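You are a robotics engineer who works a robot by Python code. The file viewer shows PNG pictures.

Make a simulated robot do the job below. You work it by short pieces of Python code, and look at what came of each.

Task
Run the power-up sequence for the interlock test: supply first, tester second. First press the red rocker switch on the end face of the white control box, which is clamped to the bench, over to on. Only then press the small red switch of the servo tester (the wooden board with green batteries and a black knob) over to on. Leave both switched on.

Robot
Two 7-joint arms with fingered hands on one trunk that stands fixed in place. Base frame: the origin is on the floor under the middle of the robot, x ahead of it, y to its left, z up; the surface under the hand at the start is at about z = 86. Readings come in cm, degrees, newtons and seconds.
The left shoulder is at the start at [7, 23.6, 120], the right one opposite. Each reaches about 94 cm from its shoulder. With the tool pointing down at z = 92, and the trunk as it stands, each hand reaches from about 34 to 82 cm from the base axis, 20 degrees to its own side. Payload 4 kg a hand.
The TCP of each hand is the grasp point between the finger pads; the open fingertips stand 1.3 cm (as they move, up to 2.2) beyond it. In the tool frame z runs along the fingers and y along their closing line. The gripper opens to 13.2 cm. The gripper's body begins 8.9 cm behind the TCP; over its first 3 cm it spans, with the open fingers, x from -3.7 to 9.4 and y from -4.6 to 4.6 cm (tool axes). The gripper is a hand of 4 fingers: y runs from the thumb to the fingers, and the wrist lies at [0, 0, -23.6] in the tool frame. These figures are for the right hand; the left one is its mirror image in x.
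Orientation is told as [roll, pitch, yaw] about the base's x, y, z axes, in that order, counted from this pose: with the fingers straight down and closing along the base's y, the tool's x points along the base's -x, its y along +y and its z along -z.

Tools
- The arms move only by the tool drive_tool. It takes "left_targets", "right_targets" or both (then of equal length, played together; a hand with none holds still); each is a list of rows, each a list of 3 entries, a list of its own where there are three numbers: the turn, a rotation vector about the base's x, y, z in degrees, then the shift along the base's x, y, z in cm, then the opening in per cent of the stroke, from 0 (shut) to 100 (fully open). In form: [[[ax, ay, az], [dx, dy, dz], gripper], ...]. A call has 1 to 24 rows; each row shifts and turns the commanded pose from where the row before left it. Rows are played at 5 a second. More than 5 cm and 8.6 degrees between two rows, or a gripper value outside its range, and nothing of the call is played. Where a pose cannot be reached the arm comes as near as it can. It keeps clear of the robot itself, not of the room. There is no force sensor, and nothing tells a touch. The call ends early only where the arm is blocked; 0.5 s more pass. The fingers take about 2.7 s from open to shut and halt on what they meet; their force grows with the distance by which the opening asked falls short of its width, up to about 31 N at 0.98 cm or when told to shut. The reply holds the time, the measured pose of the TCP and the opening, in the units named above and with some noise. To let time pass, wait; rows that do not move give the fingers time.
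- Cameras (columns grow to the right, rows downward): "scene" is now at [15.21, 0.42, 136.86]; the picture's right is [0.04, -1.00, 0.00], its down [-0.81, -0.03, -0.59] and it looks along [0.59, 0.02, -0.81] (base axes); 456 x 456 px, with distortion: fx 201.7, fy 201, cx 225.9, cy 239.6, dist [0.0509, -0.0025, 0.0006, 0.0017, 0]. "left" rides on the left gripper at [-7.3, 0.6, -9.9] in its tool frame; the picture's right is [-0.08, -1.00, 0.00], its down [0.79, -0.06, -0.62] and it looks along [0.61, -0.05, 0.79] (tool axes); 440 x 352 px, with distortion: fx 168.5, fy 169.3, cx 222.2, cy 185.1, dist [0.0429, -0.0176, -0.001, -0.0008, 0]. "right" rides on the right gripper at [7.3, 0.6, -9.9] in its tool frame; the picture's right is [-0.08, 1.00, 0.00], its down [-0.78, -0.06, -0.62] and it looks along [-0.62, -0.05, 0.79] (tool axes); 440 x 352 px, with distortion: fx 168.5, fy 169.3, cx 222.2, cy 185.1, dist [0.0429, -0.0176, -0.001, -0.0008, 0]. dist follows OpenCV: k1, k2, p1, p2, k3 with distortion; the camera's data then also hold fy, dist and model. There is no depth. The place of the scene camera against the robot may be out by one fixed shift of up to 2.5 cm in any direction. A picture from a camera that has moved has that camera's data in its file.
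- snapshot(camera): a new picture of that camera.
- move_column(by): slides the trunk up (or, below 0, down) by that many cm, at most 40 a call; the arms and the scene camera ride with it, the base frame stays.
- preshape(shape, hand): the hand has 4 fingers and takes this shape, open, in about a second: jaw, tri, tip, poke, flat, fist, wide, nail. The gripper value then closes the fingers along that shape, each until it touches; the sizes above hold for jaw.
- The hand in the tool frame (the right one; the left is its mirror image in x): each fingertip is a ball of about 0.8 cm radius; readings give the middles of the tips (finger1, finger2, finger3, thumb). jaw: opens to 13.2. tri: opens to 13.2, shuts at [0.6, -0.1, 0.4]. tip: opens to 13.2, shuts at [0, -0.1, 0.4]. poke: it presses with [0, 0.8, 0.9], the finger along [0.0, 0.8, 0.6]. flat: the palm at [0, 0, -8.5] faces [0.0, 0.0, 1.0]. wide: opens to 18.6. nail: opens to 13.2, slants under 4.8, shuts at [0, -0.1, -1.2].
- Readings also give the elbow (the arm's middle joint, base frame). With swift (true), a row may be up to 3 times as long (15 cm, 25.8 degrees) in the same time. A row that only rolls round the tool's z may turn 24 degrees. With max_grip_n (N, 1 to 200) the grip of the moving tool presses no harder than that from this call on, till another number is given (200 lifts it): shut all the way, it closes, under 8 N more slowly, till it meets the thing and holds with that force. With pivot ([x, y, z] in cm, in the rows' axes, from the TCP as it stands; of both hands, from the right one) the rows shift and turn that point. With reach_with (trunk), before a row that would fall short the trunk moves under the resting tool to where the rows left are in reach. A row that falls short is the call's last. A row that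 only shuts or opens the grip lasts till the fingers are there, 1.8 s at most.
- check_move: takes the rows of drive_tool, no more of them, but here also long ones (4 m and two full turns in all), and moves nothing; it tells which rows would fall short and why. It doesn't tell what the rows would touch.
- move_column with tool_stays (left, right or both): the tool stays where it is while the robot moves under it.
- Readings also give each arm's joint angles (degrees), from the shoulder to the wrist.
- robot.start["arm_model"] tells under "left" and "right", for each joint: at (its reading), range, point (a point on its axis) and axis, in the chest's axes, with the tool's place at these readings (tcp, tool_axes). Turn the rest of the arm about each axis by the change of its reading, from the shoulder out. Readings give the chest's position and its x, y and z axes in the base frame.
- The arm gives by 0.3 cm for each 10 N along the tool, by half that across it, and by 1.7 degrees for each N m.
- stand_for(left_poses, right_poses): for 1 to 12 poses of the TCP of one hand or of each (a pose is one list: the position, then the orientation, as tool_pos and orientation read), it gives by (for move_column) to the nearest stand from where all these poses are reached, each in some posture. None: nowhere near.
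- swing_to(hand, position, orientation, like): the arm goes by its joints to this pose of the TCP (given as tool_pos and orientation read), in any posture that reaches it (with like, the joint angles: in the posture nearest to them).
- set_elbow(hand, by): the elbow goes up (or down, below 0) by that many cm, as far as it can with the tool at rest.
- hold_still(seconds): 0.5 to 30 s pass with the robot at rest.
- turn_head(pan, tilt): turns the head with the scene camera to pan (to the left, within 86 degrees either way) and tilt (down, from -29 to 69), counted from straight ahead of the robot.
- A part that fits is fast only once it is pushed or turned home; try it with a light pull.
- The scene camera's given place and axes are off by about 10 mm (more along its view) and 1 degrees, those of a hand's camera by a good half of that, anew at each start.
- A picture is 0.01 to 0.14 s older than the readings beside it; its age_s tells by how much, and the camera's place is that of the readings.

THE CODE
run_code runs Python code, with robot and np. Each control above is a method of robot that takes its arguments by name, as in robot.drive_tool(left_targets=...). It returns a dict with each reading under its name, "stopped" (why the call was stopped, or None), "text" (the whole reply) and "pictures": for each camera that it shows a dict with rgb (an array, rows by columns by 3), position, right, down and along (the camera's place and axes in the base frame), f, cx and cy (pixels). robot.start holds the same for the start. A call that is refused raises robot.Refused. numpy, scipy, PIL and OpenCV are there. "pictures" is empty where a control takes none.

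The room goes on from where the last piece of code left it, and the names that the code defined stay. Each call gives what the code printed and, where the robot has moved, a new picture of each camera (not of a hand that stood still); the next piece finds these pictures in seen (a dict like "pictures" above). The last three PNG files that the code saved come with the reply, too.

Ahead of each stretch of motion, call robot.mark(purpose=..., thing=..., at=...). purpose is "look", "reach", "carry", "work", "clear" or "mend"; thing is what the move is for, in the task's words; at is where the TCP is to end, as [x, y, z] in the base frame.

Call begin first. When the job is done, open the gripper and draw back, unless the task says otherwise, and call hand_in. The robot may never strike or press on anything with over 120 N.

Request:
begin()

```text
The code runs in /workdir/runs/start0.
time: 0.0
left_tool_pos: [58.48, 25.83, 115.24]
left_orientation: [0.1, 0.1, 0.0]
left_width: 13.18
left_shape: jaw
left_fingertips: [[-2.32, 7.4, 0.46], [0.0, 7.39, 0.44], [2.27, 7.49, 0.47], [0.02, -7.6, 0.45]]
left_joint angles: [140.4, 22.6, -135.0, 76.7, -83.7, 48.3, -142.1]
left_elbow: [29.75, 34.7, 143.85]
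right_tool_pos: [57.27, -16.71, 123.29]
right_orientation: [-0.1, 0.0, 0.0]
right_width: 13.2
right_shape: jaw
right_fingertips: [[2.37, 7.39, 0.47], [-0.02, 7.42, 0.54], [-2.26, 7.39, 0.53], [0.0, -7.47, 0.36]]
right_joint angles: [147.9, 4.1, -144.4, 67.1, -83.9, 68.8, 36.2]
right_elbow: [27.58, -24.09, 147.98]
trunk travel left (down, up): [-67.9, 26.1]
chest position: [0.46, -0.0, 120.08]
chest axes: [[1.0, 0.0, -0.0038], [0.0, 1.0, -0.0005], [0.0038, 0.0005, 1.0]]
head pan, tilt: [2.0, 53.8]
at 0 s; pictures: scene, right, left
```

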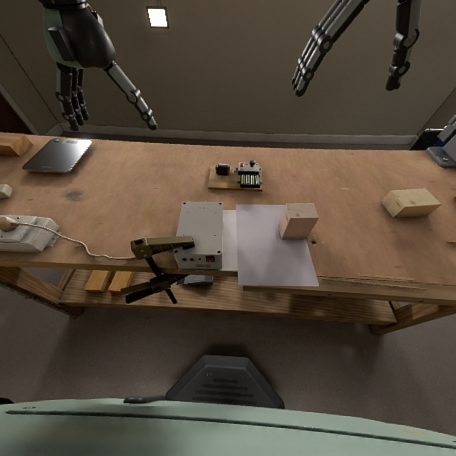

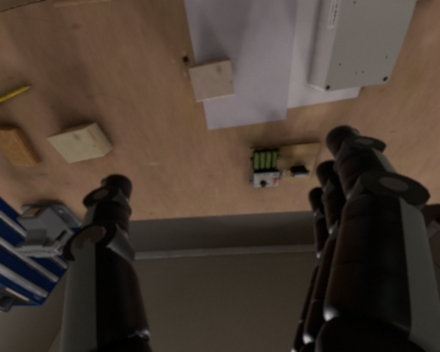

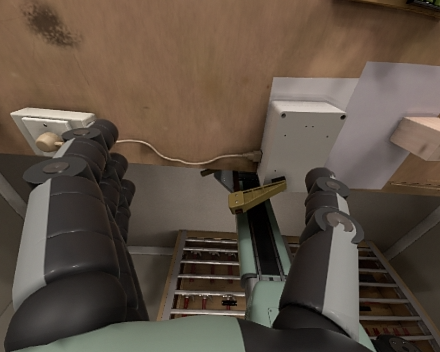

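```python
import cv2, numpy as np
from PIL import Image
S=robot.start
print(S.keys())
for k,p in S['pictures'].items():
    print(k,{a:(b if a!='rgb' else b.shape) for a,b in p.items()})
def crop(img,x0,y0,x1,y1,s,name):
    c=img[y0:y1,x0:x1]
    c=cv2.resize(c,None,fx=s,fy=s,interpolation=cv2.INTER_CUBIC)
    Image.fromarray(c).save(name)
sc=S['pictures']['scene']['rgb']
crop(sc,120,140,330,320,5,'a.png')
crop(sc,195,150,275,200,12,'b.png')
crop(sc,165,225,235,285,14,'c.png')
print(S['arm_model'])
```

```text
dict_keys(['stopped', 'text', 'time', 'left_tool_pos', 'left_orientation', 'left_width', 'left_shape', 'left_fingertips', 'left_joint angles', 'left_elbow', 'right_tool_pos', 'right_orientation', 'right_width', 'right_shape', 'right_fingertips', 'right_joint angles', 'right_elbow', 'trunk travel left (down, up)', 'chest position', 'chest axes', 'head pan, tilt', 'pictures', 'arm_model'])
scene {'position': array([ 15.21,   0.42, 136.86]), 'right': array([ 3.530e-02, -9.994e-01,  4.000e-04]), 'down': array([-0.8088, -0.0288, -0.5873]), 'along': array([ 0.587 ,  0.0204, -0.8093]), 'f': 201.7, 'cx': 225.9, 'cy': 239.6, 'fy': 201.0, 'dist': array([ 0.0509, -0.0025,  0.0006,  0.0017,  0.    ]), 'model': 'radial', 'age_s': 0.021, 'rgb': (456, 456, 3)}
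right {'position': array([ 49.95, -16.03, 133.18]), 'right': array([ 0.0754,  0.9972, -0.    ]), 'down': array([ 0.7866, -0.0594,  0.6145]), 'along': array([ 0.6128, -0.0464, -0.7889]), 'f': 168.5, 'cx': 222.2, 'cy': 185.1, 'fy': 169.3, 'dist': array([ 0.0429, -0.0176, -0.001 , -0.0008,  0.    ]), 'model': 'radial', 'age_s': 0.017, 'rgb': (352, 440, 3)}
left {'position': array([ 65.83,  26.52, 125.12]), 'right': array([ 7.70e-02, -9.97e-01,  2.00e-04]), 'down': array([-0.7834, -0.0603,  0.6186]), 'along': array([-0.6167, -0.0478, -0.7857]), 'f': 168.5, 'cx': 222.2, 'cy': 185.1, 'fy': 169.3, 'dist': array([ 0.0429, -0.0176, -0.001 , -0.0008,  0.    ]), 'model': 'radial', 'age_s': 0.018, 'rgb': (352, 440, 3)}
{'left': {'at': [140.39, 22.59, -135.0, 76.65, -83.72, 48.33, -142.09], 'range': [[-66.0, 170.0], [-23.0, 147.0], [-147.0, 147.0], [2.0, 144.0], [-84.0, 84.0], [-115.0, 115.0], [-172.0, 172.0]], 'point': [[6.54, 16.16, 0.06], [6.54, 23.49, 0.07], [12.65, 27.49, 7.5], [29.15, 34.77, 24.11], [53.81, 21.1, 24.56], [57.44, 25.73, 19.37], [57.48, 25.73, 13.87]], 'axis': [[0.0, -1.0, -0.0005], [-0.7729, -0.0003, 0.6346], [-0.5859, -0.3837, -0.7138], [0.3742, 0.6532, -0.6583], [-0.4041, -0.5241, -0.7497], [-0.7888, 0.6147, -0.0046], [-0.0061, -0.0004, 1.0]], 'slides': [False, False, False, False, False, False, False], 'tcp': [57.59, 25.74, -4.27], 'tool_axes': [[-1.0, 0.0003, -0.0061], [0.0003, 1.0, 0.0004], [0.0061, 0.0004, -1.0]]}, 'right': {'at': [147.86, 4.06, -144.35, 67.05, -83.88, 68.77, 36.25], 'range': [[-66.0, 170.0], [-23.0, 147.0], [-147.0, 147.0], [2.0, 144.0], [-84.0, 84.0], [-115.0, 115.0], [-172.0, 172.0]], 'point': [[6.54, -16.29, 0.04], [6.54, -23.61, 0.04], [12.04, -24.36, 8.86], [27.1, -24.26, 28.21], [51.87, -10.96, 30.22], [56.21, -16.85, 27.4], [56.25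, -16.85, 21.9]], 'axis': [[0.0, -1.0, -0.0005], [0.8488, 0.0003, -0.5287], [0.5274, -0.0713, 0.8466], [-0.4643, 0.8104, 0.3574], [0.2082, -0.2924, 0.9334], [0.8065, 0.5913, 0.0053], [0.0063, 0.0003, -1.0]], 'slides': [False, False, False, False, False, False, False], 'tcp': [56.36, -16.85, 3.77], 'tool_axes': [[-1.0, 0.0, -0.0063], [0.0, 1.0, 0.0003], [0.0063, 0.0003, -1.0]]}}
at 0 s; pictures: a.png, b.png, c.png
```

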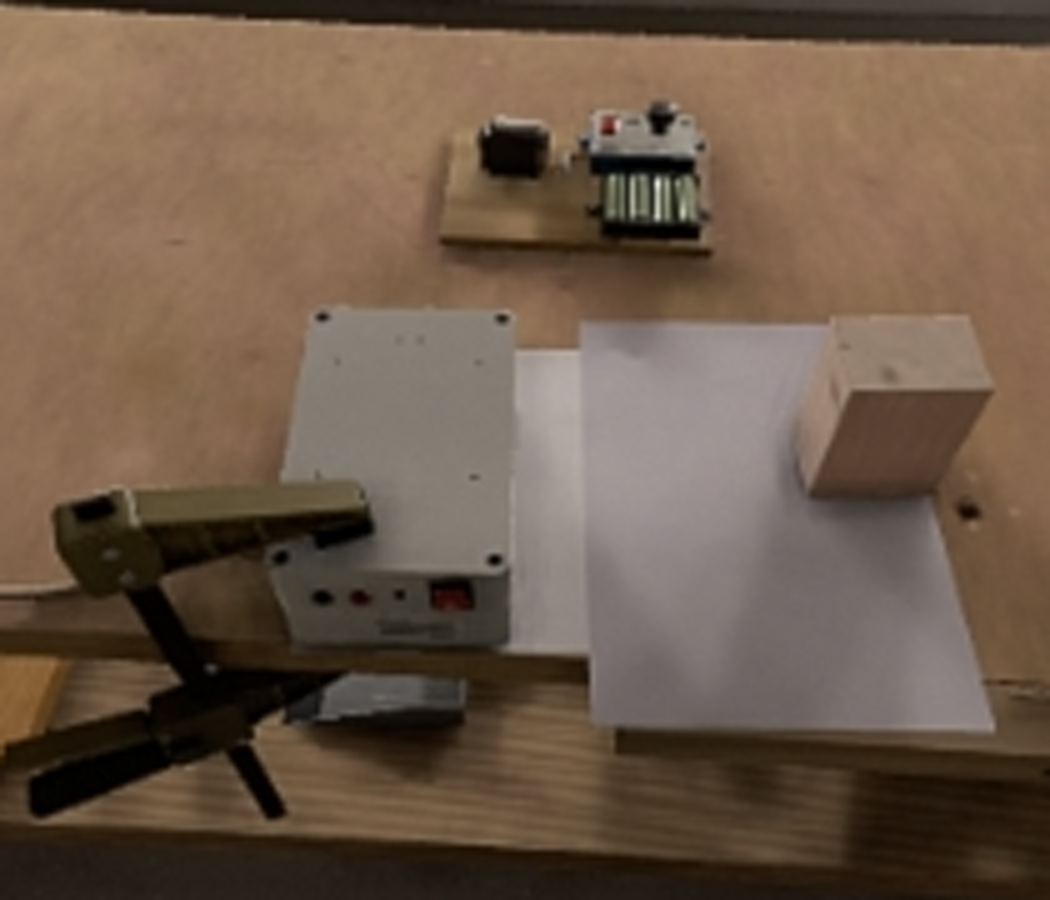

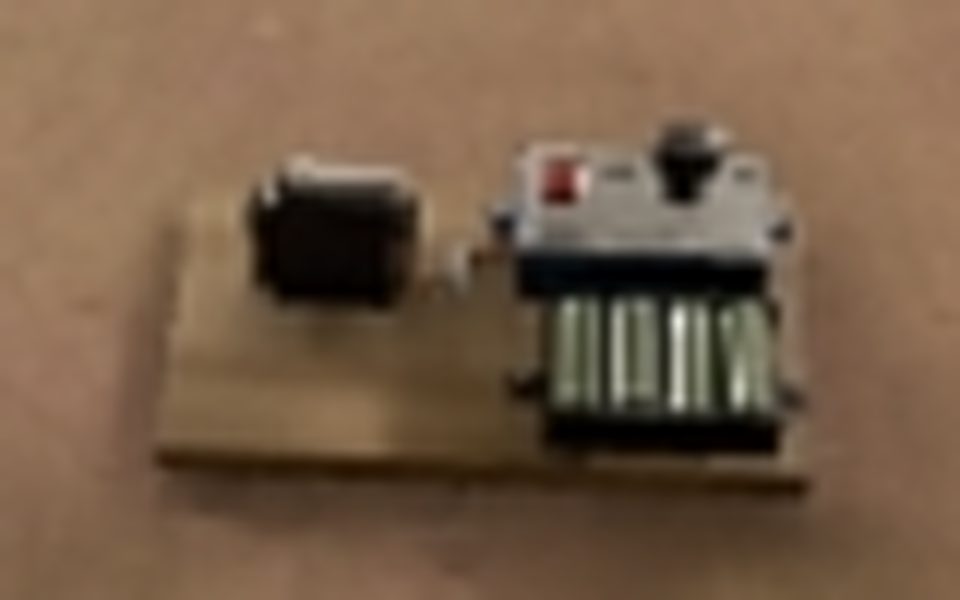

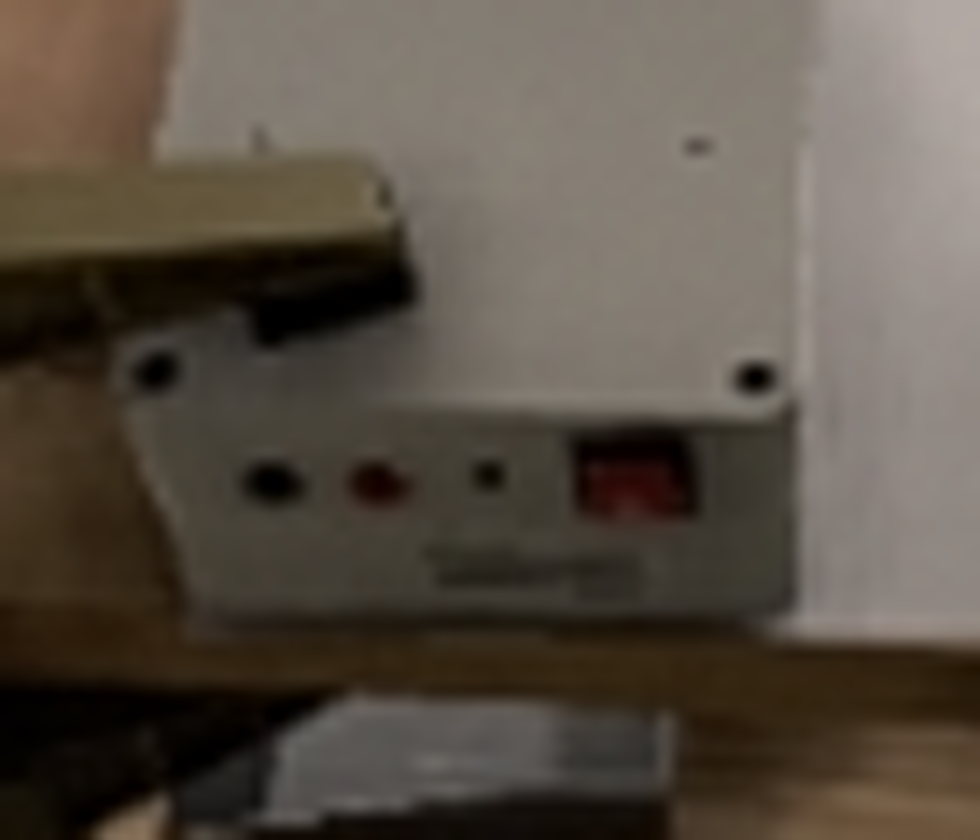

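```python
def ray(p,u,v):
    K=np.array([[p['f'],0,p['cx']],[0,p['fy'],p['cy']],[0,0,1]])
    n=cv2.undistortPointsIter(np.array([[[u,v]]],float),K,np.array(p['dist'],float),None,None,(3,50,1e-9))[0,0]
    d=n[0]*np.array(p['right'])+n[1]*np.array(p['down'])+np.array(p['along'])
    return np.array(p['position'],float),d/np.linalg.norm(d)
def onz(p,u,v,z):
    o,d=ray(p,u,v); return o+d*(z-o[2])/d[2]
def onx(p,u,v,x):
    o,d=ray(p,u,v); return o+d*(x-o[0])/d[0]
def tri(*obs):
    A=np.zeros((3,3));b=np.zeros(3);rs=[]
    for p,u,v in obs:
        o,d=ray(p,u,v);M=np.eye(3)-np.outer(d,d);A+=M;b+=M@o;rs.append((o,M))
    X=np.linalg.solve(A,b)
    return X.round(2),[round(float(np.linalg.norm(M@(X-o))),2) for o,M in rs]
def proj(p,X):
    X=np.array(X,float)-p['position']
    c=np.array([X@p['right'],X@p['down'],X@p['along']])
    K=np.array([[p['f'],0,p['cx']],[0,p['fy'],p['cy']],[0,0,1]])
    return cv2.projectPoints(c[None],np.zeros(3),np.zeros(3),K,np.array(p['dist'],float))[0][0,0]
def avg(cam,n=6):
    ps=[robot.snapshot(camera=cam)['pictures'][cam] for i in range(n)]
    p=dict(ps[-1]); p['rgb']=np.mean([q['rgb'].astype(float) for q in ps],0).round().astype(np.uint8)
    for k in ['position','right','down','along']: p[k]=np.mean([q[k] for q in ps],0)
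    return p
def gcrop(img,x0,y0,x1,y1,s,name,gamma=1.0,step=10,pts=[]):
    c=img[y0:y1,x0:x1].astype(float)/255
    c=(255*c**gamma).astype(np.uint8)
    c=cv2.resize(c,None,fx=s,fy=s,interpolation=cv2.INTER_CUBIC).copy()
    for x in range((x0//step+1)*step,x1,step):
        X=int((x-x0+.5)*s); cv2.line(c,(X,0),(X,8),(255,255,0),1); cv2.putText(c,str(x),(X-12,20),0,.4,(255,255,0),1)
    for y in range((y0//step+1)*step,y1,step):
        Y=int((y-y0+.5)*s); cv2.line(c,(0,Y),(8,Y),(255,255,0),1); cv2.putText(c,str(y),(10,Y+4),0,.4,(255,255,0),1)
    for (u,v) in pts:
        cv2.drawMarker(c,(int((u-x0+.5)*s),int((v-y0+.5)*s)),(0,255,0),0,10,1)
    Image.fromarray(c).save(name)
P0={c:avg(c) for c in ['scene','left','right']}
gcrop(P0['right']['rgb'],170,0,430,200,4,'a.png',0.8,20)
gcrop(P0['left']['rgb'],190,0,440,230,4,'b.png',0.8,20)
gcrop(P0['scene']['rgb'],165,190,235,285,11,'c.png',0.7,10)
```

```text
at 0 s; pictures: a.png, b.png, c.png
```

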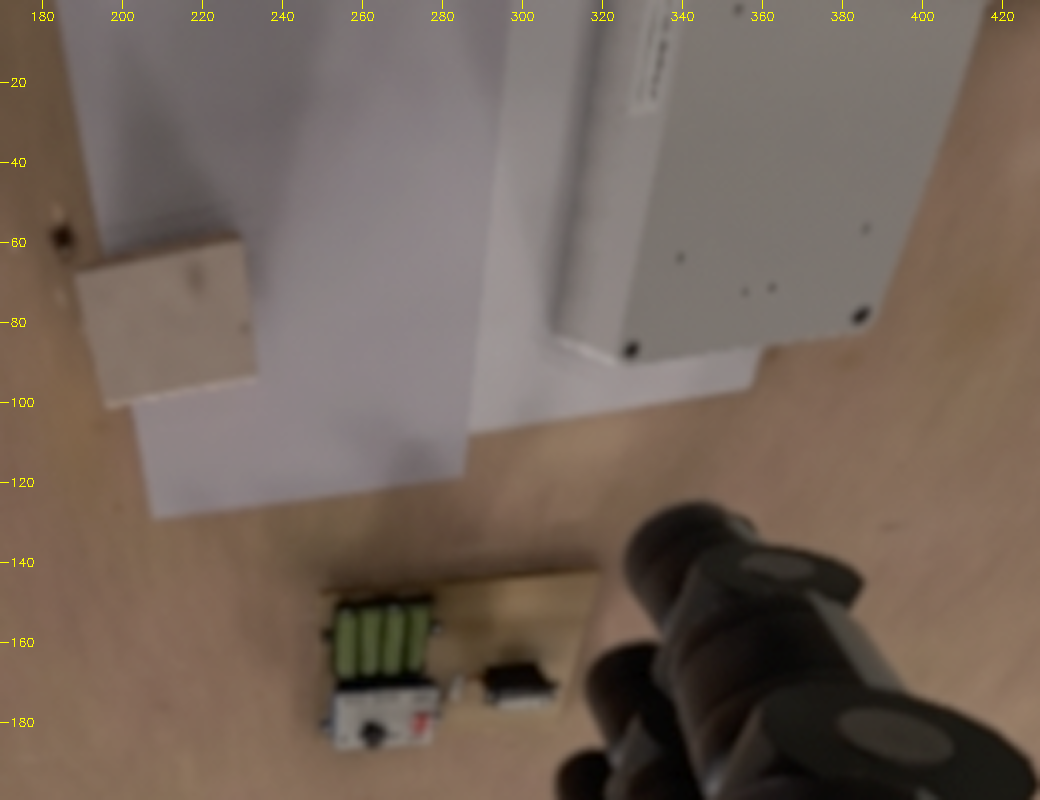

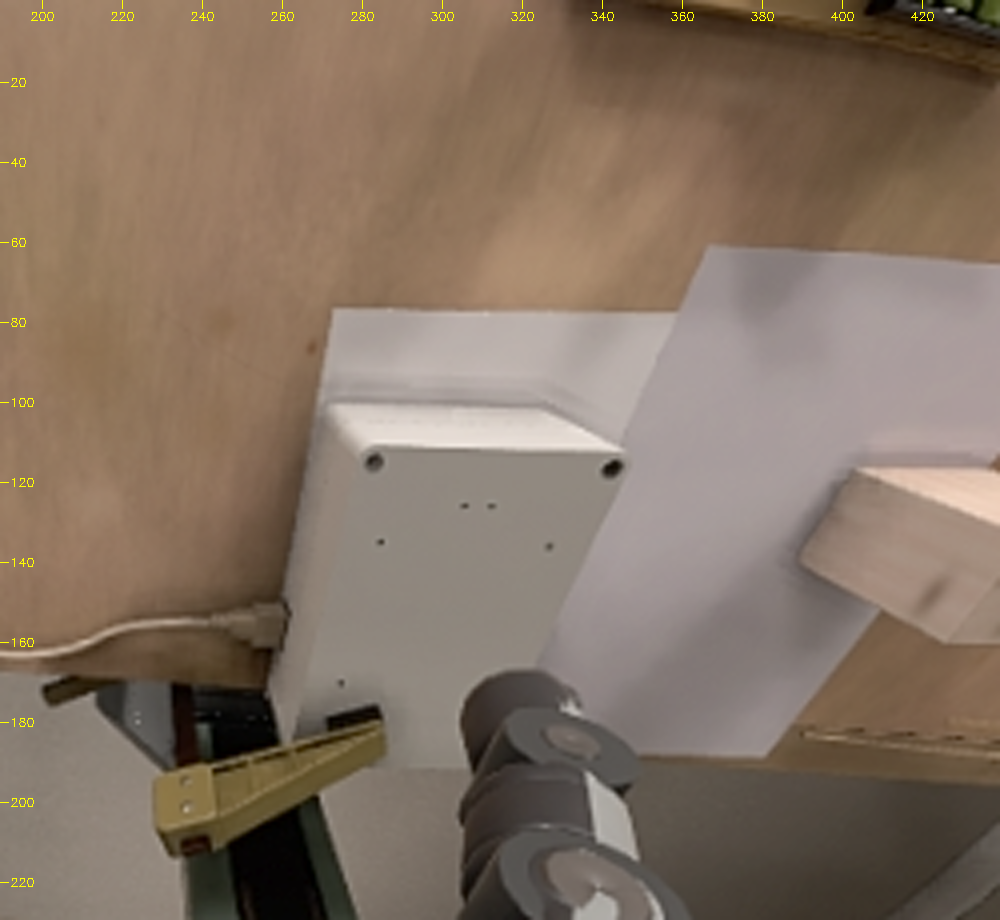

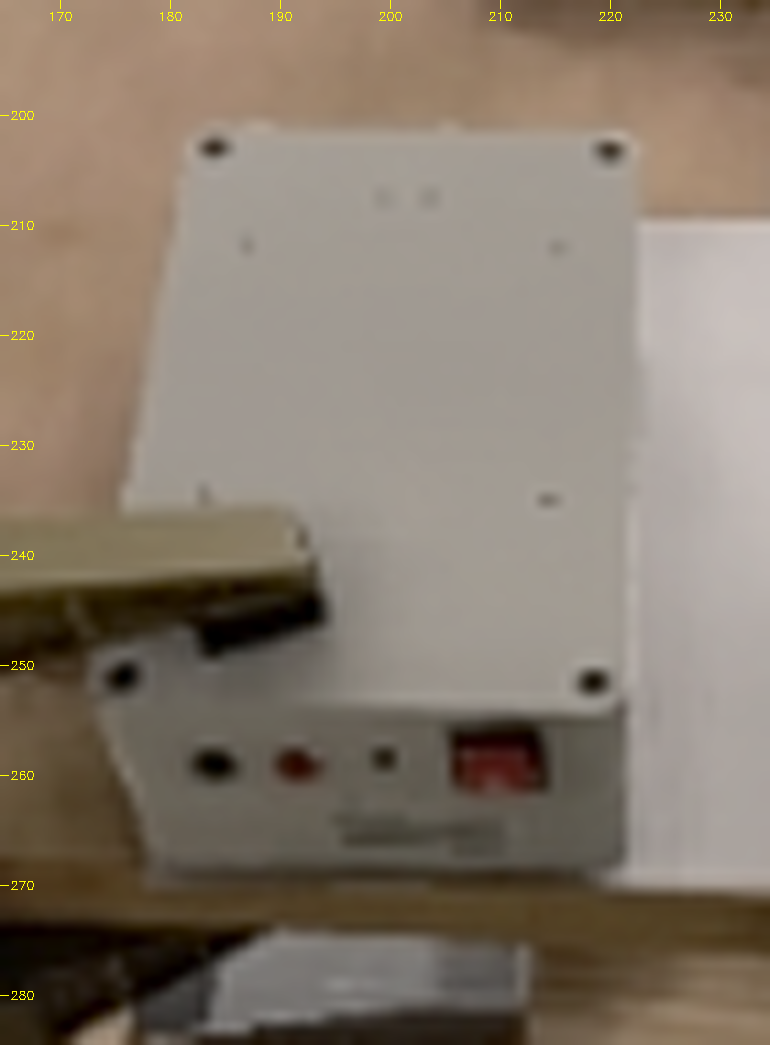

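```python
s,l,r=P0['scene'],P0['left'],P0['right']
F={'screwFL':dict(s=(183.9,202.9),l=(282.9,114.8),r=(384.7,78.3)),
 'screwFR':dict(s=(219.9,203.3),l=(342.4,116.3),r=(327.2,86.8)),
 'd1':dict(s=(187,211.8),l=(284.7,134.8),r=(385.9,56.7)),
 'd2':dict(s=(215.2,212.1),l=(326.7,136),r=(339.5,63.9)),
 'd3':dict(s=(203.6,207.4),l=(312.3,126),r=(355.7,72.4)),
 'd4':dict(s=(199.4,207.4),l=(305.6,125.8),r=(362.4,71.3)),
 'paper':dict(s=(236,204.3),l=(366.7,60.7),r=(285.4,118.7)),
 'sw2':dict(s=(241.5,164.3),r=(274.6,180.5)),
 'knot':dict(s=(313.3,241.5),r=(185,58.8)),
}
C=dict(s=s,l=l,r=r)
for k,f in F.items():
    print(k,tri(*[(C[c],*uv) for c,uv in f.items()]), tri(*[(C[c],*uv) for c,uv in f.items() if c!='s']) if len(f)==3 else '')
gcrop(P0['scene']['rgb'],200,152,270,196,14,'a.png',0.8,10)
gcrop(P0['right']['rgb'],245,138,325,192,12,'b.png',0.8,10)
gcrop(P0['scene']['rgb'],110,225,230,310,8,'c.png',0.6,10)
```

```text
screwFL (array([57.6 , 14.77, 94.76]), [0.99, 0.73, 1.01]) (array([57.23, 15.22, 93.66]), [0.51, 0.51])
screwFR (array([58.03,  4.27, 94.53]), [1.02, 0.74, 0.86]) (array([57.74,  4.59, 93.56]), [0.43, 0.43])
d1 (array([54.14, 13.34, 94.71]), [0.96, 0.74, 0.99]) (array([53.7 , 13.75, 93.64]), [0.5, 0.5])
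d2 (array([54.45,  5.37, 94.57]), [0.96, 0.73, 0.84]) (array([54.09,  5.67, 93.61]), [0.41, 0.41])
d3 (array([56.09,  8.85, 94.65]), [0.99, 0.74, 0.9]) (array([55.73,  9.21, 93.64]), [0.44, 0.44])
d4 (array([56.04, 10.06, 94.64]), [0.99, 0.74, 0.92]) (array([55.66, 10.43, 93.61]), [0.45, 0.45])
paper (array([65.88, -0.51, 86.81]), [1.09, 0.73, 0.76]) (array([65.76, -0.14, 85.88]), [0.34, 0.34])
sw2 (array([80.2 , -2.97, 93.67]), [0.1, 0.1]) 
knot (array([ 50.75, -23.97,  88.17]), [0.0, 0.0])
at 0 s; pictures: a.png, b.png, c.png
```

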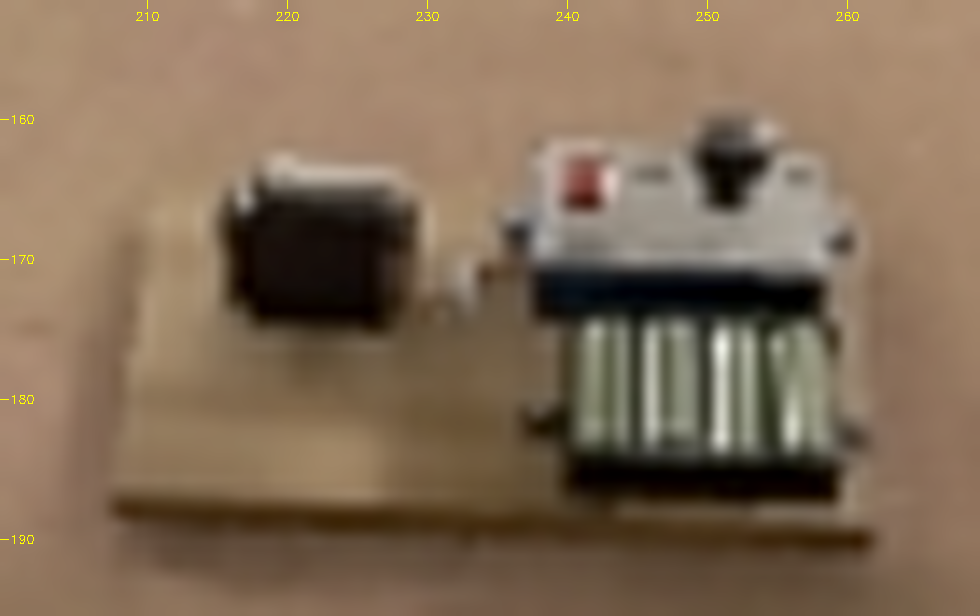

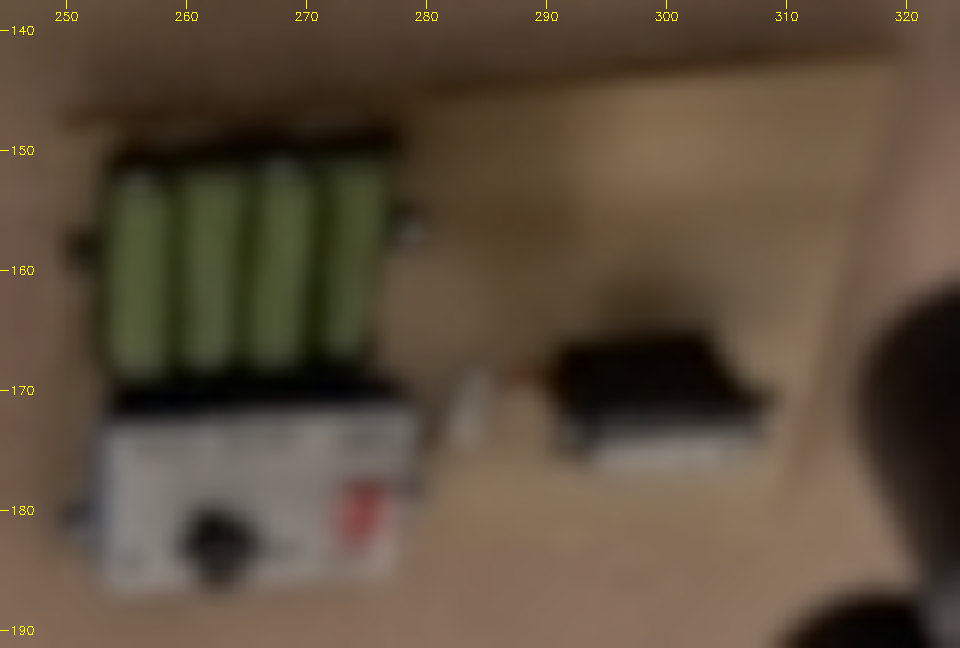

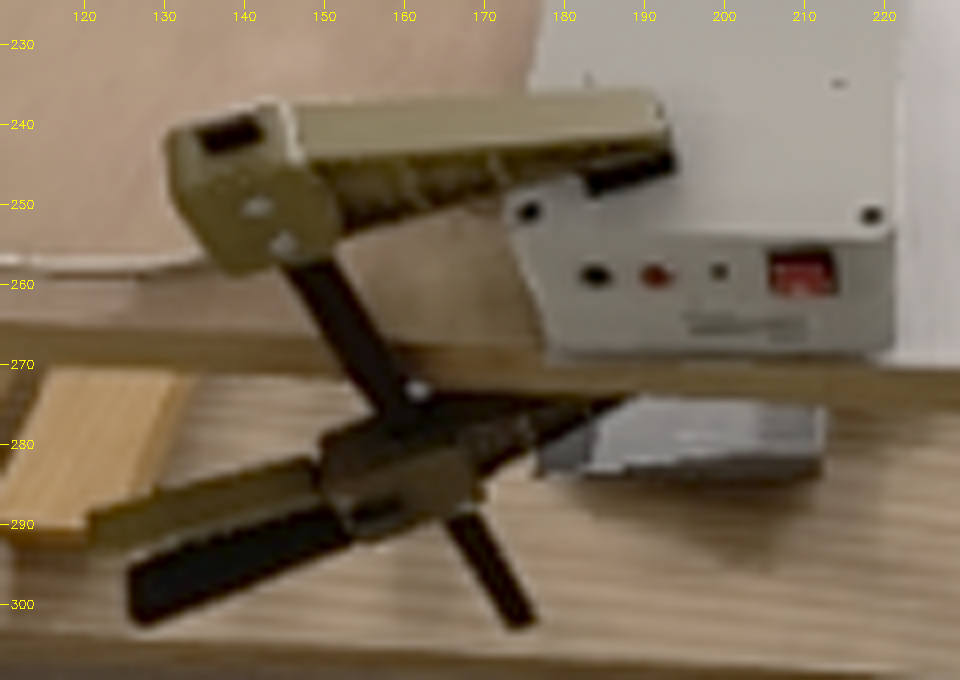

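```python
from scipy.spatial.transform import Rotation as Rot
R0=np.diag([-1.,1,-1])
def Rtool(o): return Rot.from_euler('xyz',o,degrees=True).as_matrix()@R0
def ori(R): return Rot.from_matrix(R@R0.T).as_euler('xyz',degrees=True)
def tips(rd,h): return np.array(rd[h+'_tool_pos'])+np.array(rd[h+'_fingertips'])@Rtool(rd[h+'_orientation']).T
tl,tr=tips(S,'left'),tips(S,'right')
print(tl,tr)
gcrop(s['rgb'],40,60,170,140,8,'a.png',0.6,10,[proj(s,X) for X in tl])
gcrop(s['rgb'],280,30,420,110,8,'b.png',0.6,10,[proj(s,X) for X in tr])
gcrop(r['rgb'],60,100,440,352,3,'c.png',0.6,20,[proj(r,X) for X in tr])
print([proj(s,X) for X in tl],[proj(s,X) for X in tr],[proj(r,X) for X in tr])
```

```text
[[ 60.79921616  33.23079158 114.78886765]
 [ 58.47925457  33.22075669 114.8128993 ]
 [ 56.20920597  33.3208089  114.78703582]
 [ 58.45919148  18.23079697 114.7767718 ]] [[ 54.9         -9.32083156 122.80710274]
 [ 57.29        -9.29095378 122.73705049]
 [ 59.53        -9.32093628 122.74710283]
 [ 57.27       -24.18061694 122.94303815]]
[array([ 82.4084237 , 125.53392192]), array([ 77.51484998, 130.74407015]), array([ 72.00410344, 136.38228624]), array([149.37184167, 133.96221566])] [array([293.08068643,  98.3283515 ]), array([290.76031539,  93.00879161]), array([289.19404985,  87.85811942]), array([382.27512014,  89.79020327])] [array([333.05150301, 139.59459859]), array([321.99547103, 170.64417044]), array([313.64687846, 194.05459106]), array([122.16238041, 184.39806944])]
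at 0 s; pictures: a.png, b.png, c.png
```

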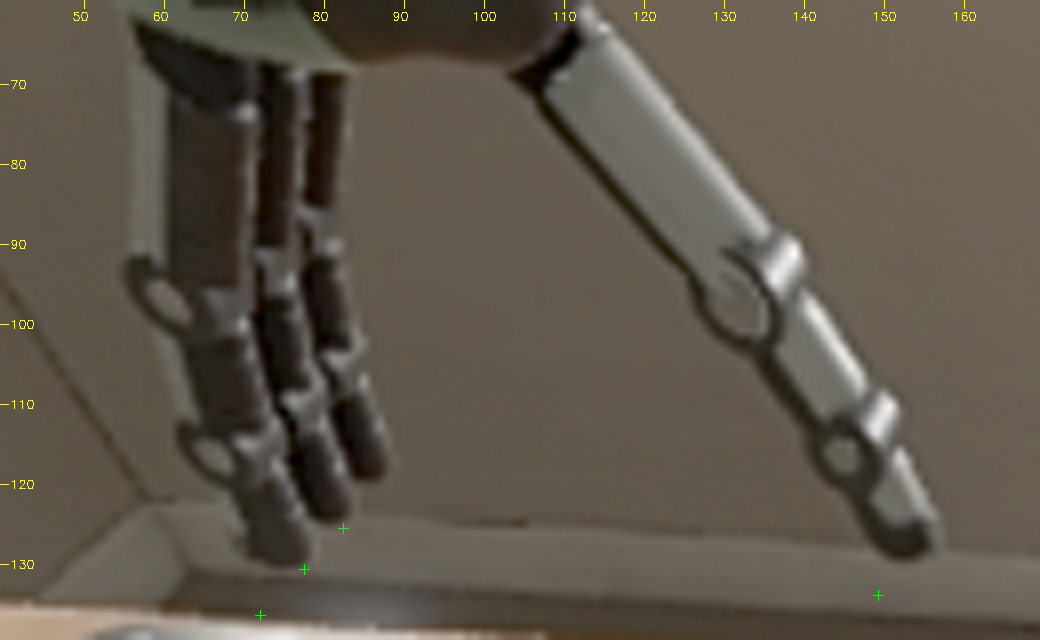

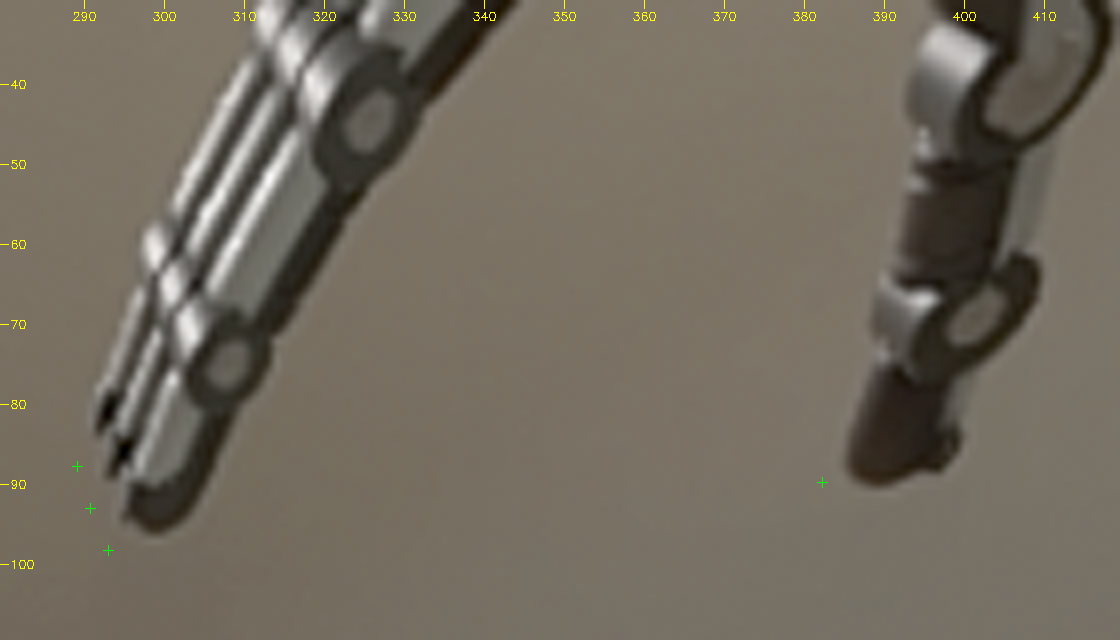

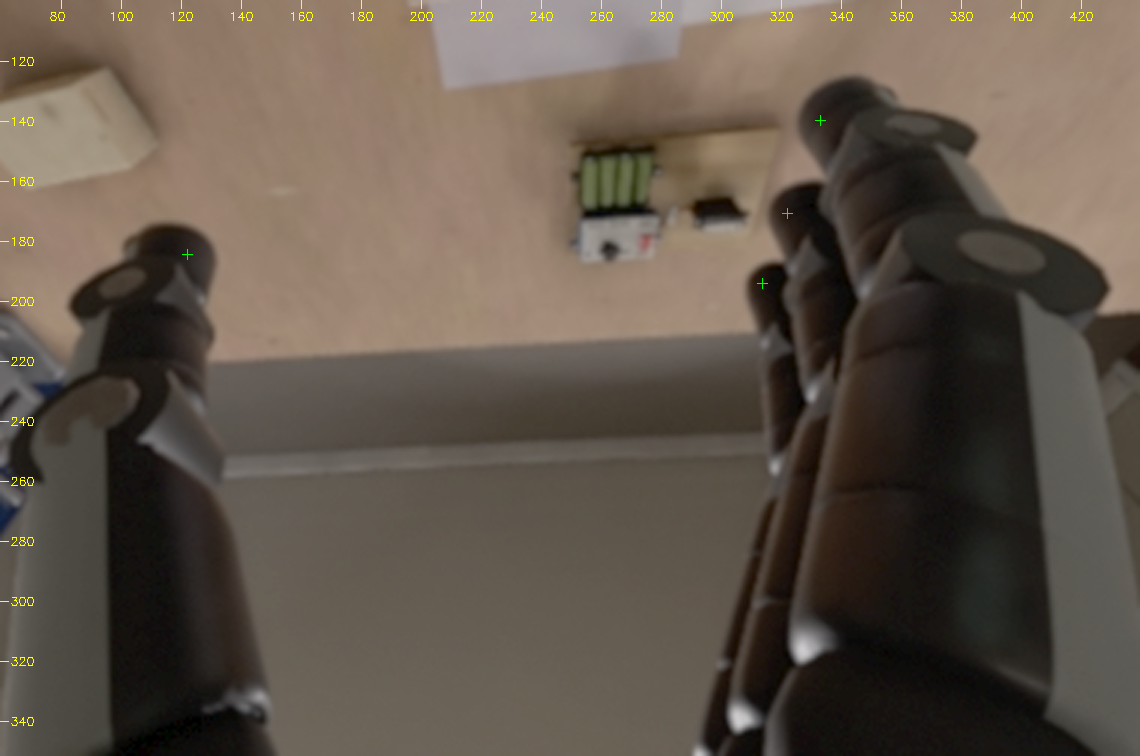

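```python
robot.mark(purpose='reach',thing='red rocker switch on the white control box',at=[37,6,92])
rd=robot.preshape(shape='poke',hand='right')
print(rd['text'])
P1={c:avg(c) for c in ['scene','right']}
tr=tips(rd,'right')
gcrop(P1['scene']['rgb'],280,0,420,110,7,'a.png',0.6,10,[proj(P1['scene'],X) for X in tr])
gcrop(P1['right']['rgb'],0,0,440,352,2,'b.png',0.6,20,[proj(P1['right'],X) for X in tr])
```

```text
time: 1.6
left_tool_pos: [58.49, 25.83, 115.27]
left_orientation: [0.0, 0.1, 0.0]
left_width: 13.18
left_shape: jaw
left_fingertips: [[-2.32, 7.4, 0.46], [0.0, 7.39, 0.44], [2.27, 7.49, 0.47], [0.02, -7.6, 0.45]]
left_joint angles: [140.4, 22.5, -135.1, 76.5, -83.8, 48.5, -142.3]
left_elbow: [29.75, 34.7, 143.85]
right_tool_pos: [57.25, -16.73, 123.28]
right_orientation: [-0.2, 0.0, 0.0]
right_width: 0.0
right_shape: poke
right_fingertips: [[2.3, 0.97, -3.23], [0.05, 1.09, -2.8], [-2.36, 0.91, -3.21], [0.02, 0.39, 0.37]]
right_joint angles: [147.9, 4.0, -144.5, 67.0, -83.9, 68.9, 36.1]
right_elbow: [27.58, -24.09, 147.98]
trunk travel left (down, up): [-67.9, 26.1]
chest position: [0.46, -0.0, 120.08]
chest axes: [[1.0, 0.0, -0.0038], [0.0, 1.0, -0.0005], [0.0038, 0.0005, 1.0]]
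head pan, tilt: [2.0, 53.8]
at 2 s; pictures: scene, right, a.png, b.png
```

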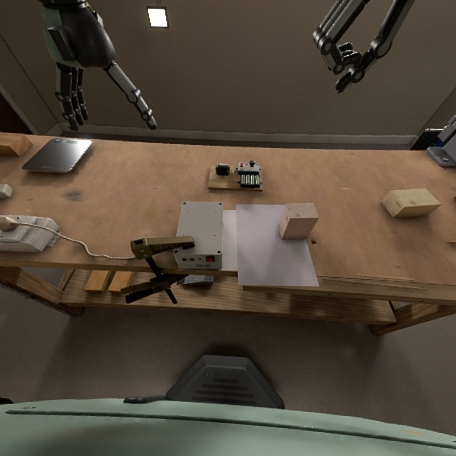

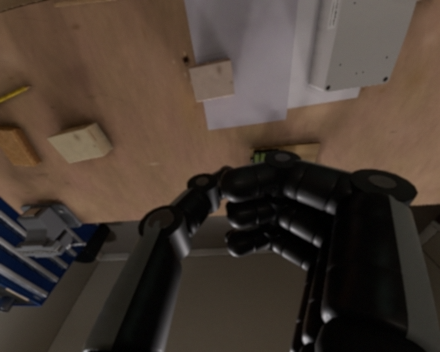

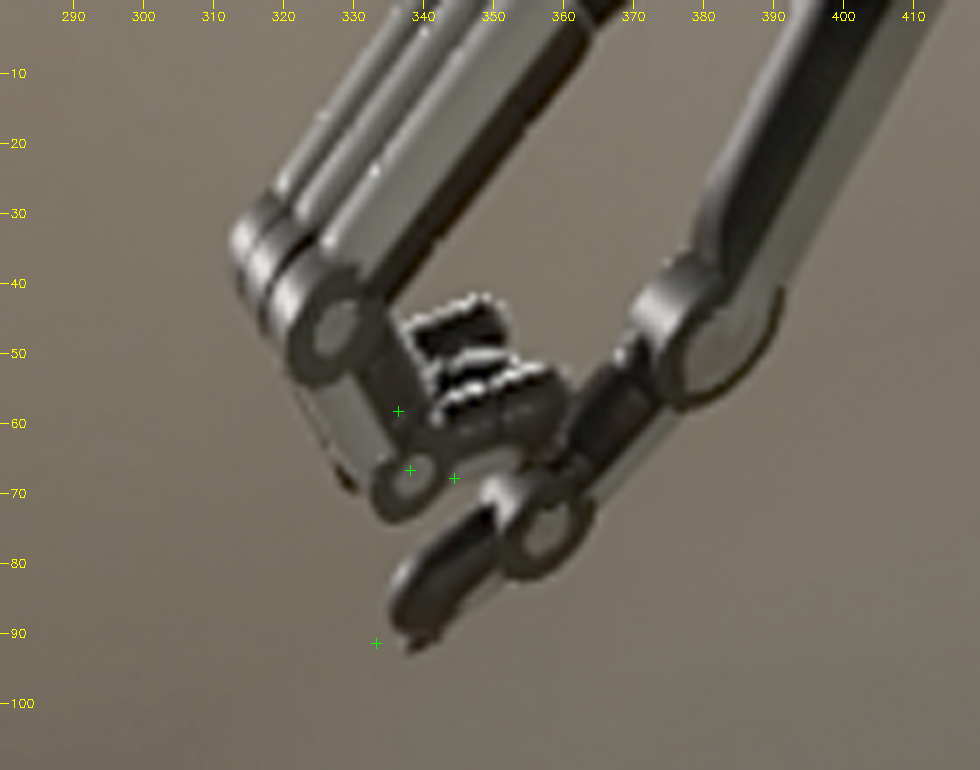

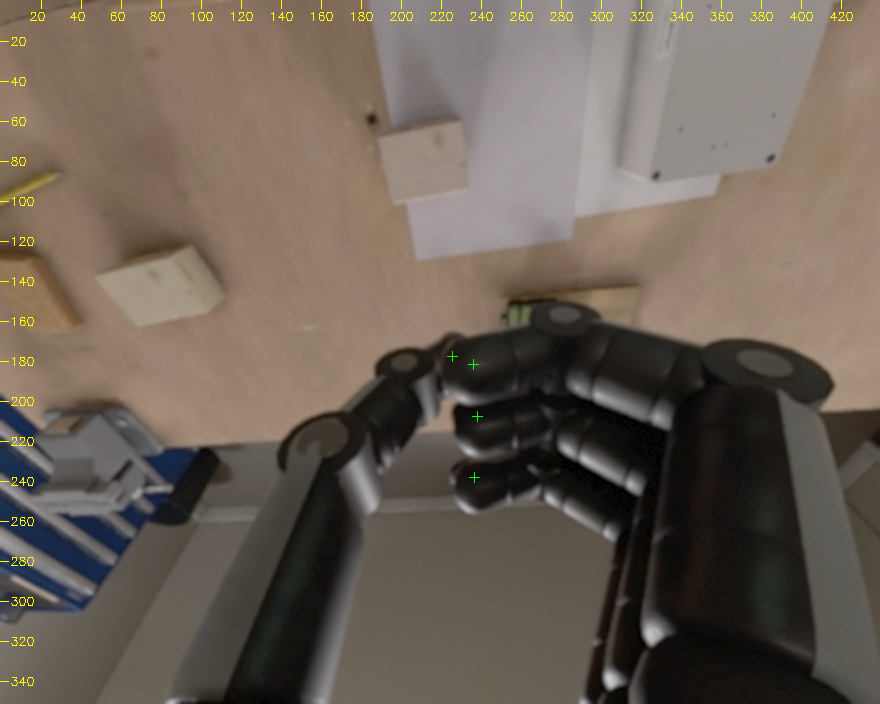

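```python
gcrop(r['rgb'],300,115,380,215,9,'a.png',0.6,10)
gcrop(r['rgb'],85,160,150,215,12,'b.png',0.6,10)
gcrop(P1['right']['rgb'],170,140,310,270,7,'c.png',0.5,10)
```

```text
at 2 s; pictures: a.png, b.png, c.png
```

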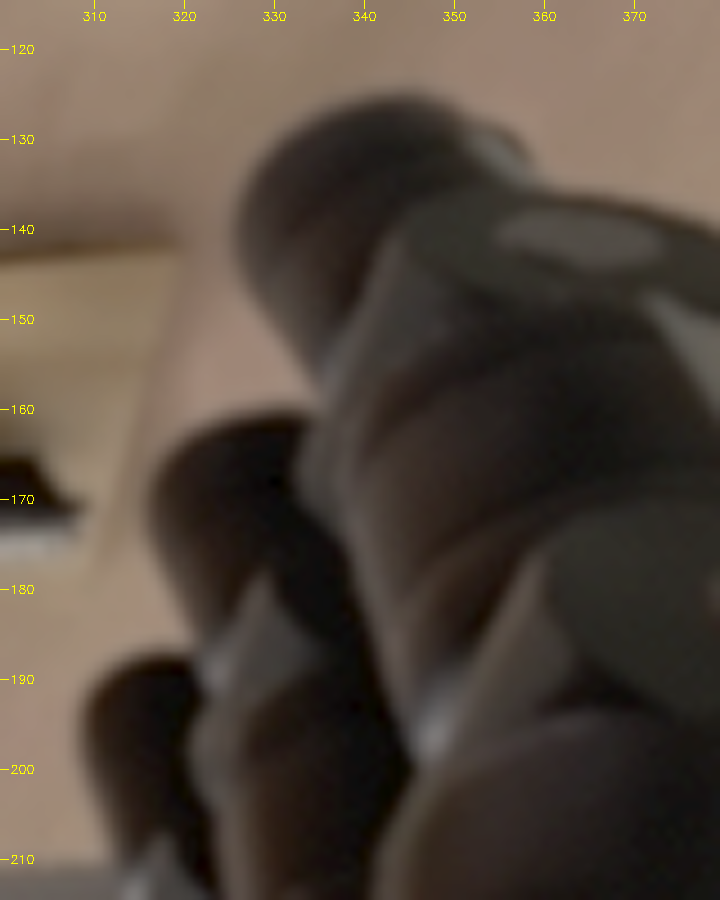

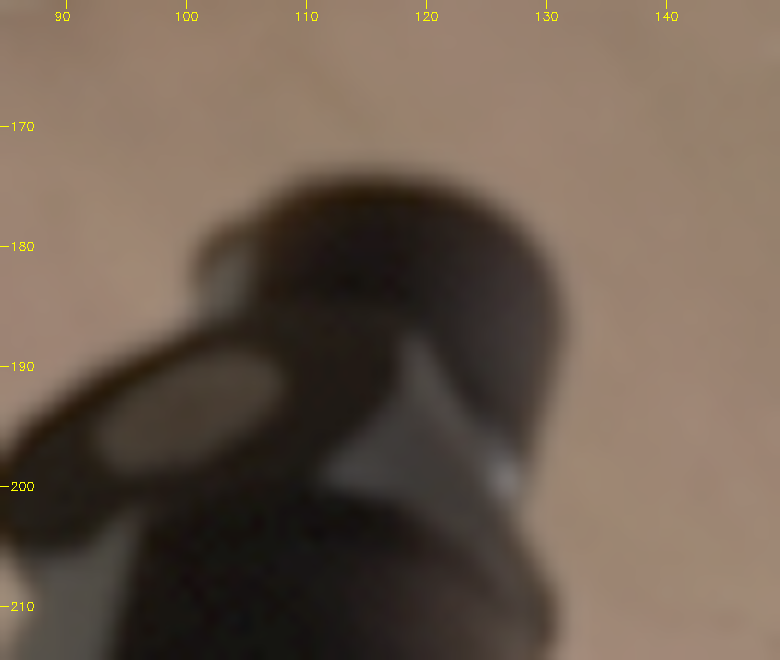

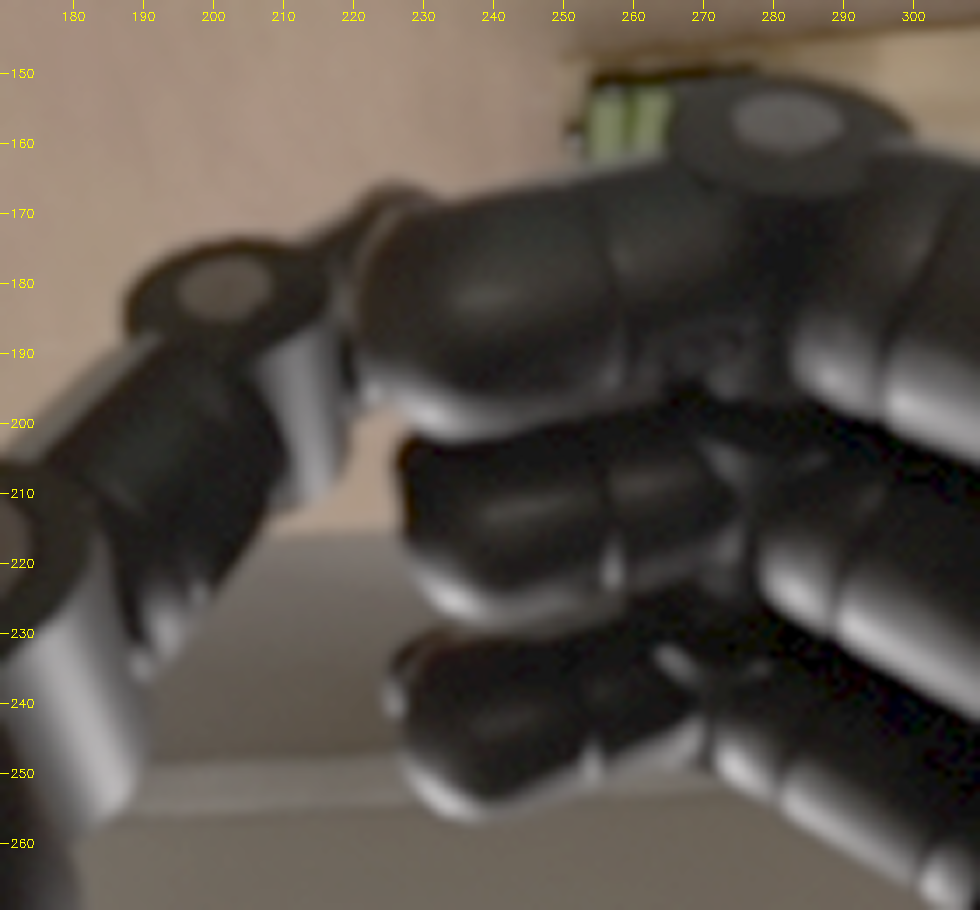

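```python
from scipy.optimize import least_squares
def corr(p,e):
    A=np.array([p['right'],p['down'],p['along']],float).T
    u,_,vt=np.linalg.svd(A);A=u@vt
    q=dict(p);q['position']=np.array(p['position'])+A@e[:3]
    B=A@Rot.from_rotvec(np.radians(e[3:6])).as_matrix()
    q['right'],q['down'],q['along']=B.T
    return q
def fproj(p,X):
    X=np.array(X,float)-p['position'];z=X@p['along'];x=X@p['right']/z;y=X@p['down']/z
    k1,k2,p1,p2,k3=p['dist'];r2=x*x+y*y;f=1+k1*r2+k2*r2*r2
    return np.array([p['f']*(x*f+2*p1*x*y+p2*(r2+2*x*x))+p['cx'],p['fy']*(y*f+p1*(r2+2*y*y)+2*p2*x*y)+p['cy']])
# hand camera in tool frame
def intool(p,rd,h):
    R=Rtool(rd[h+'_orientation']);t=np.array(rd[h+'_tool_pos']);q=dict(p)
    q['position']=R.T@(p['position']-t)
    for k in ['right','down','along']:q[k]=R.T@p[k]
    return q
RC=intool(S['pictures']['right'],S,'right');print({k:RC[k] for k in ['position','right','down','along']})
RC2=intool(P1['right'],rd,'right');print({k:RC2[k] for k in ['position','right','down','along']})
SIL=[([2.3,7.4,.5],[(325.8,140),(328,133),(333,128.3),(339,125.7),(327,146)]),
([0,7.4,.5],[(316.2,171),(318,165.5),(323,161.8),(329,160.2)]),
([-2.3,7.4,.5],[(308.6,196),(310,191),(314,188),(318,187.3)]),
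([0,-7.5,.4],[(131.6,186),(129.5,180),(124,175.5),(116,173.8)]),
([2.3,.97,-3.23],[(222,193),(228,200),(237,202.5)]),
([.05,1.09,-2.8],[(227.5,215),(230,223),(236,227.5),(242,228.5)]),
([-2.36,.91,-3.21],[(227,246),(230,253),(237,257)])]
tl0,tr0=tips(S,'left'),tips(S,'right')
KN=[('scene',s,tl0[0],(85.5,116.5)),('scene',s,tl0[1],(80.3,121.5)),('scene',s,tl0[2],(74.5,126.3)),('scene',s,tl0[3],(152.3,125.7)),
('scene',s,tr0[0],(299.3,91.7)),('scene',s,tr0[3],(390.3,85.3)),('scene',s,tr[3],(339.7,86))]
OBS=[]
nm=dict(s='scene',l='left',r='right')
for k,f in F.items():
    for c,uv in f.items(): OBS.append((k,nm[c],C[c],uv))
ZP={'paper':(86,.5),'knot':(86,.5)}
def BA(verbose=True,usesil=True):
    names=sorted({o[0] for o in OBS}); names=[n for n in names if sum(o[0]==n for o in OBS)>=2]
    X0=[tri(*[(o[2],*o[3]) for o in OBS if o[0]==n])[0] for n in names]
    ci={'scene':0,'left':1,'right':2}
    def res(v):
        E=v[:18].reshape(3,6);rad=v[18];X=v[19:].reshape(-1,3);out=[]
        for n,c,p,uv in OBS:
            if n in names: out+=list((fproj(corr(p,E[ci[c]]),X[names.index(n)])-uv)/.5)
        for c,p,Y,uv in KN: out+=list((fproj(corr(p,E[ci[c]]),Y)-uv)/1.0)
        if usesil:
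          q=corr(RC,E[2])
          for Y,pts in SIL:
            for uv in pts:
                o,d=ray(q,*uv);w=np.array(Y)-o;out.append((np.linalg.norm(w-d*(w@d))-rad)/.08)
        out+=list(E[0]/[1.5,1.5,1.5,.8,.8,.8])+list(E[1]/[.4,.4,.6,.5,.5,.5])+list(E[2]/[.4,.4,.6,.5,.5,.5])+[(rad-.8)/.05]
        for n,(z,sg) in ZP.items():
            if n in names: out.append((X[names.index(n)][2]-z)/sg)
        return np.array(out)
    so=least_squares(res,np.r_[np.zeros(18),.8,np.ravel(X0)],loss='soft_l1')
    v=so.x;E={c:v[6*i:6*i+6] for c,i in ci.items()};X=dict(zip(names,v[19:].reshape(-1,3)))
    cov=np.linalg.inv(so.jac.T@so.jac);sd=np.sqrt(np.diag(cov))
    if verbose:
        print('cost',so.cost,'rad',v[18])
        for c,i in ci.items():print(c,E[c].round(2),sd[6*i:6*i+6].round(2))
        for i,n in enumerate(names):print(n,X[n].round(2),sd[19+3*i:22+3*i].round(2),[round(float(np.linalg.norm(fproj(corr(o[2],E[o[1]]),X[n])-o[3])),1) for o in OBS if o[0]==n])
        print([ (fproj(corr(p,E[c]),Y)-uv).round(1) for c,p,Y,uv in KN])
    return E,X
E,X=BA()
sc_=corr(s,E['scene'])
zt=X['screwFR'][2]
print('near screws',onz(sc_,175.6,251,zt),onz(sc_,218.4,251.5,zt))
print('near top edge',onz(sc_,210,254.3,zt-.1),onz(sc_,185,253.5,zt-.1))
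xf=onz(sc_,210,254.3,zt-.1)[0]
for uv in [(205.5,255.8),(213.5,255.5),(206,261.3),(214,261.3),(209.7,259.5),(199.4,258.4),(191.5,259),(184,259),(210,268.5),(210,270.3)]: print(uv,onx(sc_,*uv,xf).round(2))
print('clamp',onz(sc_,131,241,100),onz(sc_,191,237,97.5),onz(sc_,122,290,80),'paper',onz(sc_,238.5,284.5,86),onz(sc_,318.5,285.5,86))
```

```text
{'position': array([ 7.32      ,  0.66273767, -9.89117176]), 'right': array([-0.0754    ,  0.99719848, -0.00174044]), 'down': array([-0.7866    , -0.06047241, -0.61439539]), 'along': array([-0.6128    , -0.04502304,  0.78897978])}
{'position': array([ 7.31      ,  0.64543841, -9.90231333]), 'right': array([-0.0753    ,  0.99719602, -0.00288088]), 'down': array([-0.7873    , -0.06114185, -0.61349031]), 'along': array([-0.612     , -0.04394385,  0.7896582 ])}
cost 9.726491752272032 rad 0.8191310669136602
scene [ 0.01  0.47  0.02 -0.87 -0.26 -1.42] [0.42 0.43 0.24 0.56 0.35 0.26]
left [ 0.11  0.21  0.02 -0.19  0.19 -0.  ] [0.27 0.31 0.42 0.47 0.43 0.4 ]
right [-0.07 -0.24  0.66 -0.47 -0.21  0.29] [0.07 0.09 0.07 0.45 0.26 0.21]
d1 [53.91 13.32 93.71] [0.26 0.14 0.26] [0.1, 0.0, 0.1]
d2 [54.28  5.28 93.77] [0.26 0.12 0.26] [0.1, 0.2, 0.1]
d3 [55.91  8.79 93.75] [0.26 0.12 0.26] [0.2, 0.1, 0.1]
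d4 [55.85 10.01 93.71] [0.26 0.13 0.26] [0.2, 0.1, 0.1]
knot [ 51.31 -24.38  86.12] [0.32 0.18 0.35] [0.3, 0.2]
paper [65.84 -0.58 85.98] [0.33 0.15 0.33] [0.5, 0.0, 0.4]
screwFL [57.41 14.8  93.68] [0.27 0.14 0.27] [0.3, 0.2, 0.2]
screwFR [57.9   4.19 93.73] [0.27 0.11 0.26] [0.2, 0.1, 0.3]
sw2 [83.67 -2.12 89.49] [0.72 0.22 0.72] [0.1, 0.1]
[array([-0.2, -0.7]), array([-0. , -0.6]), array([0.2, 0.1]), array([0.1, 0.1]), array([-0.6,  0.1]), array([-0.3, -0.4]), array([ 0.3, -0.5])]
near screws [40.631309   13.93713084 93.73153179] [41.16562344  3.32787597 93.73153179]
near top edge [40.28105139  5.34058114 93.63153179] [40.11765408 11.52032698 93.63153179]
(205.5, 255.8) [40.28  6.52 92.77]
(213.5, 255.5) [40.28  4.49 93.14]
(206, 261.3) [40.28  6.59 89.93]
(214, 261.3) [40.28  4.48 90.17]
(209.7, 259.5) [40.28  5.56 91.  ]
(199.4, 258.4) [40.28  8.2  91.28]
(191.5, 259) [40.28 10.31 90.73]
(184, 259) [40.28 12.29 90.51]
(210, 268.5) [40.28  5.75 85.9 ]
(210, 270.3) [40.28  5.81 84.78]
clamp [ 38.79024481  22.04264163 100.        ] [42.48148675  9.90191133 97.5       ] [34.94897914 30.76077478 80.        ] paper [36.0374379  -2.25943077 86.        ] [ 37.2217727  -23.15527535  86.        ]
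at 2 s; pictures: none, as the robot has not moved
```

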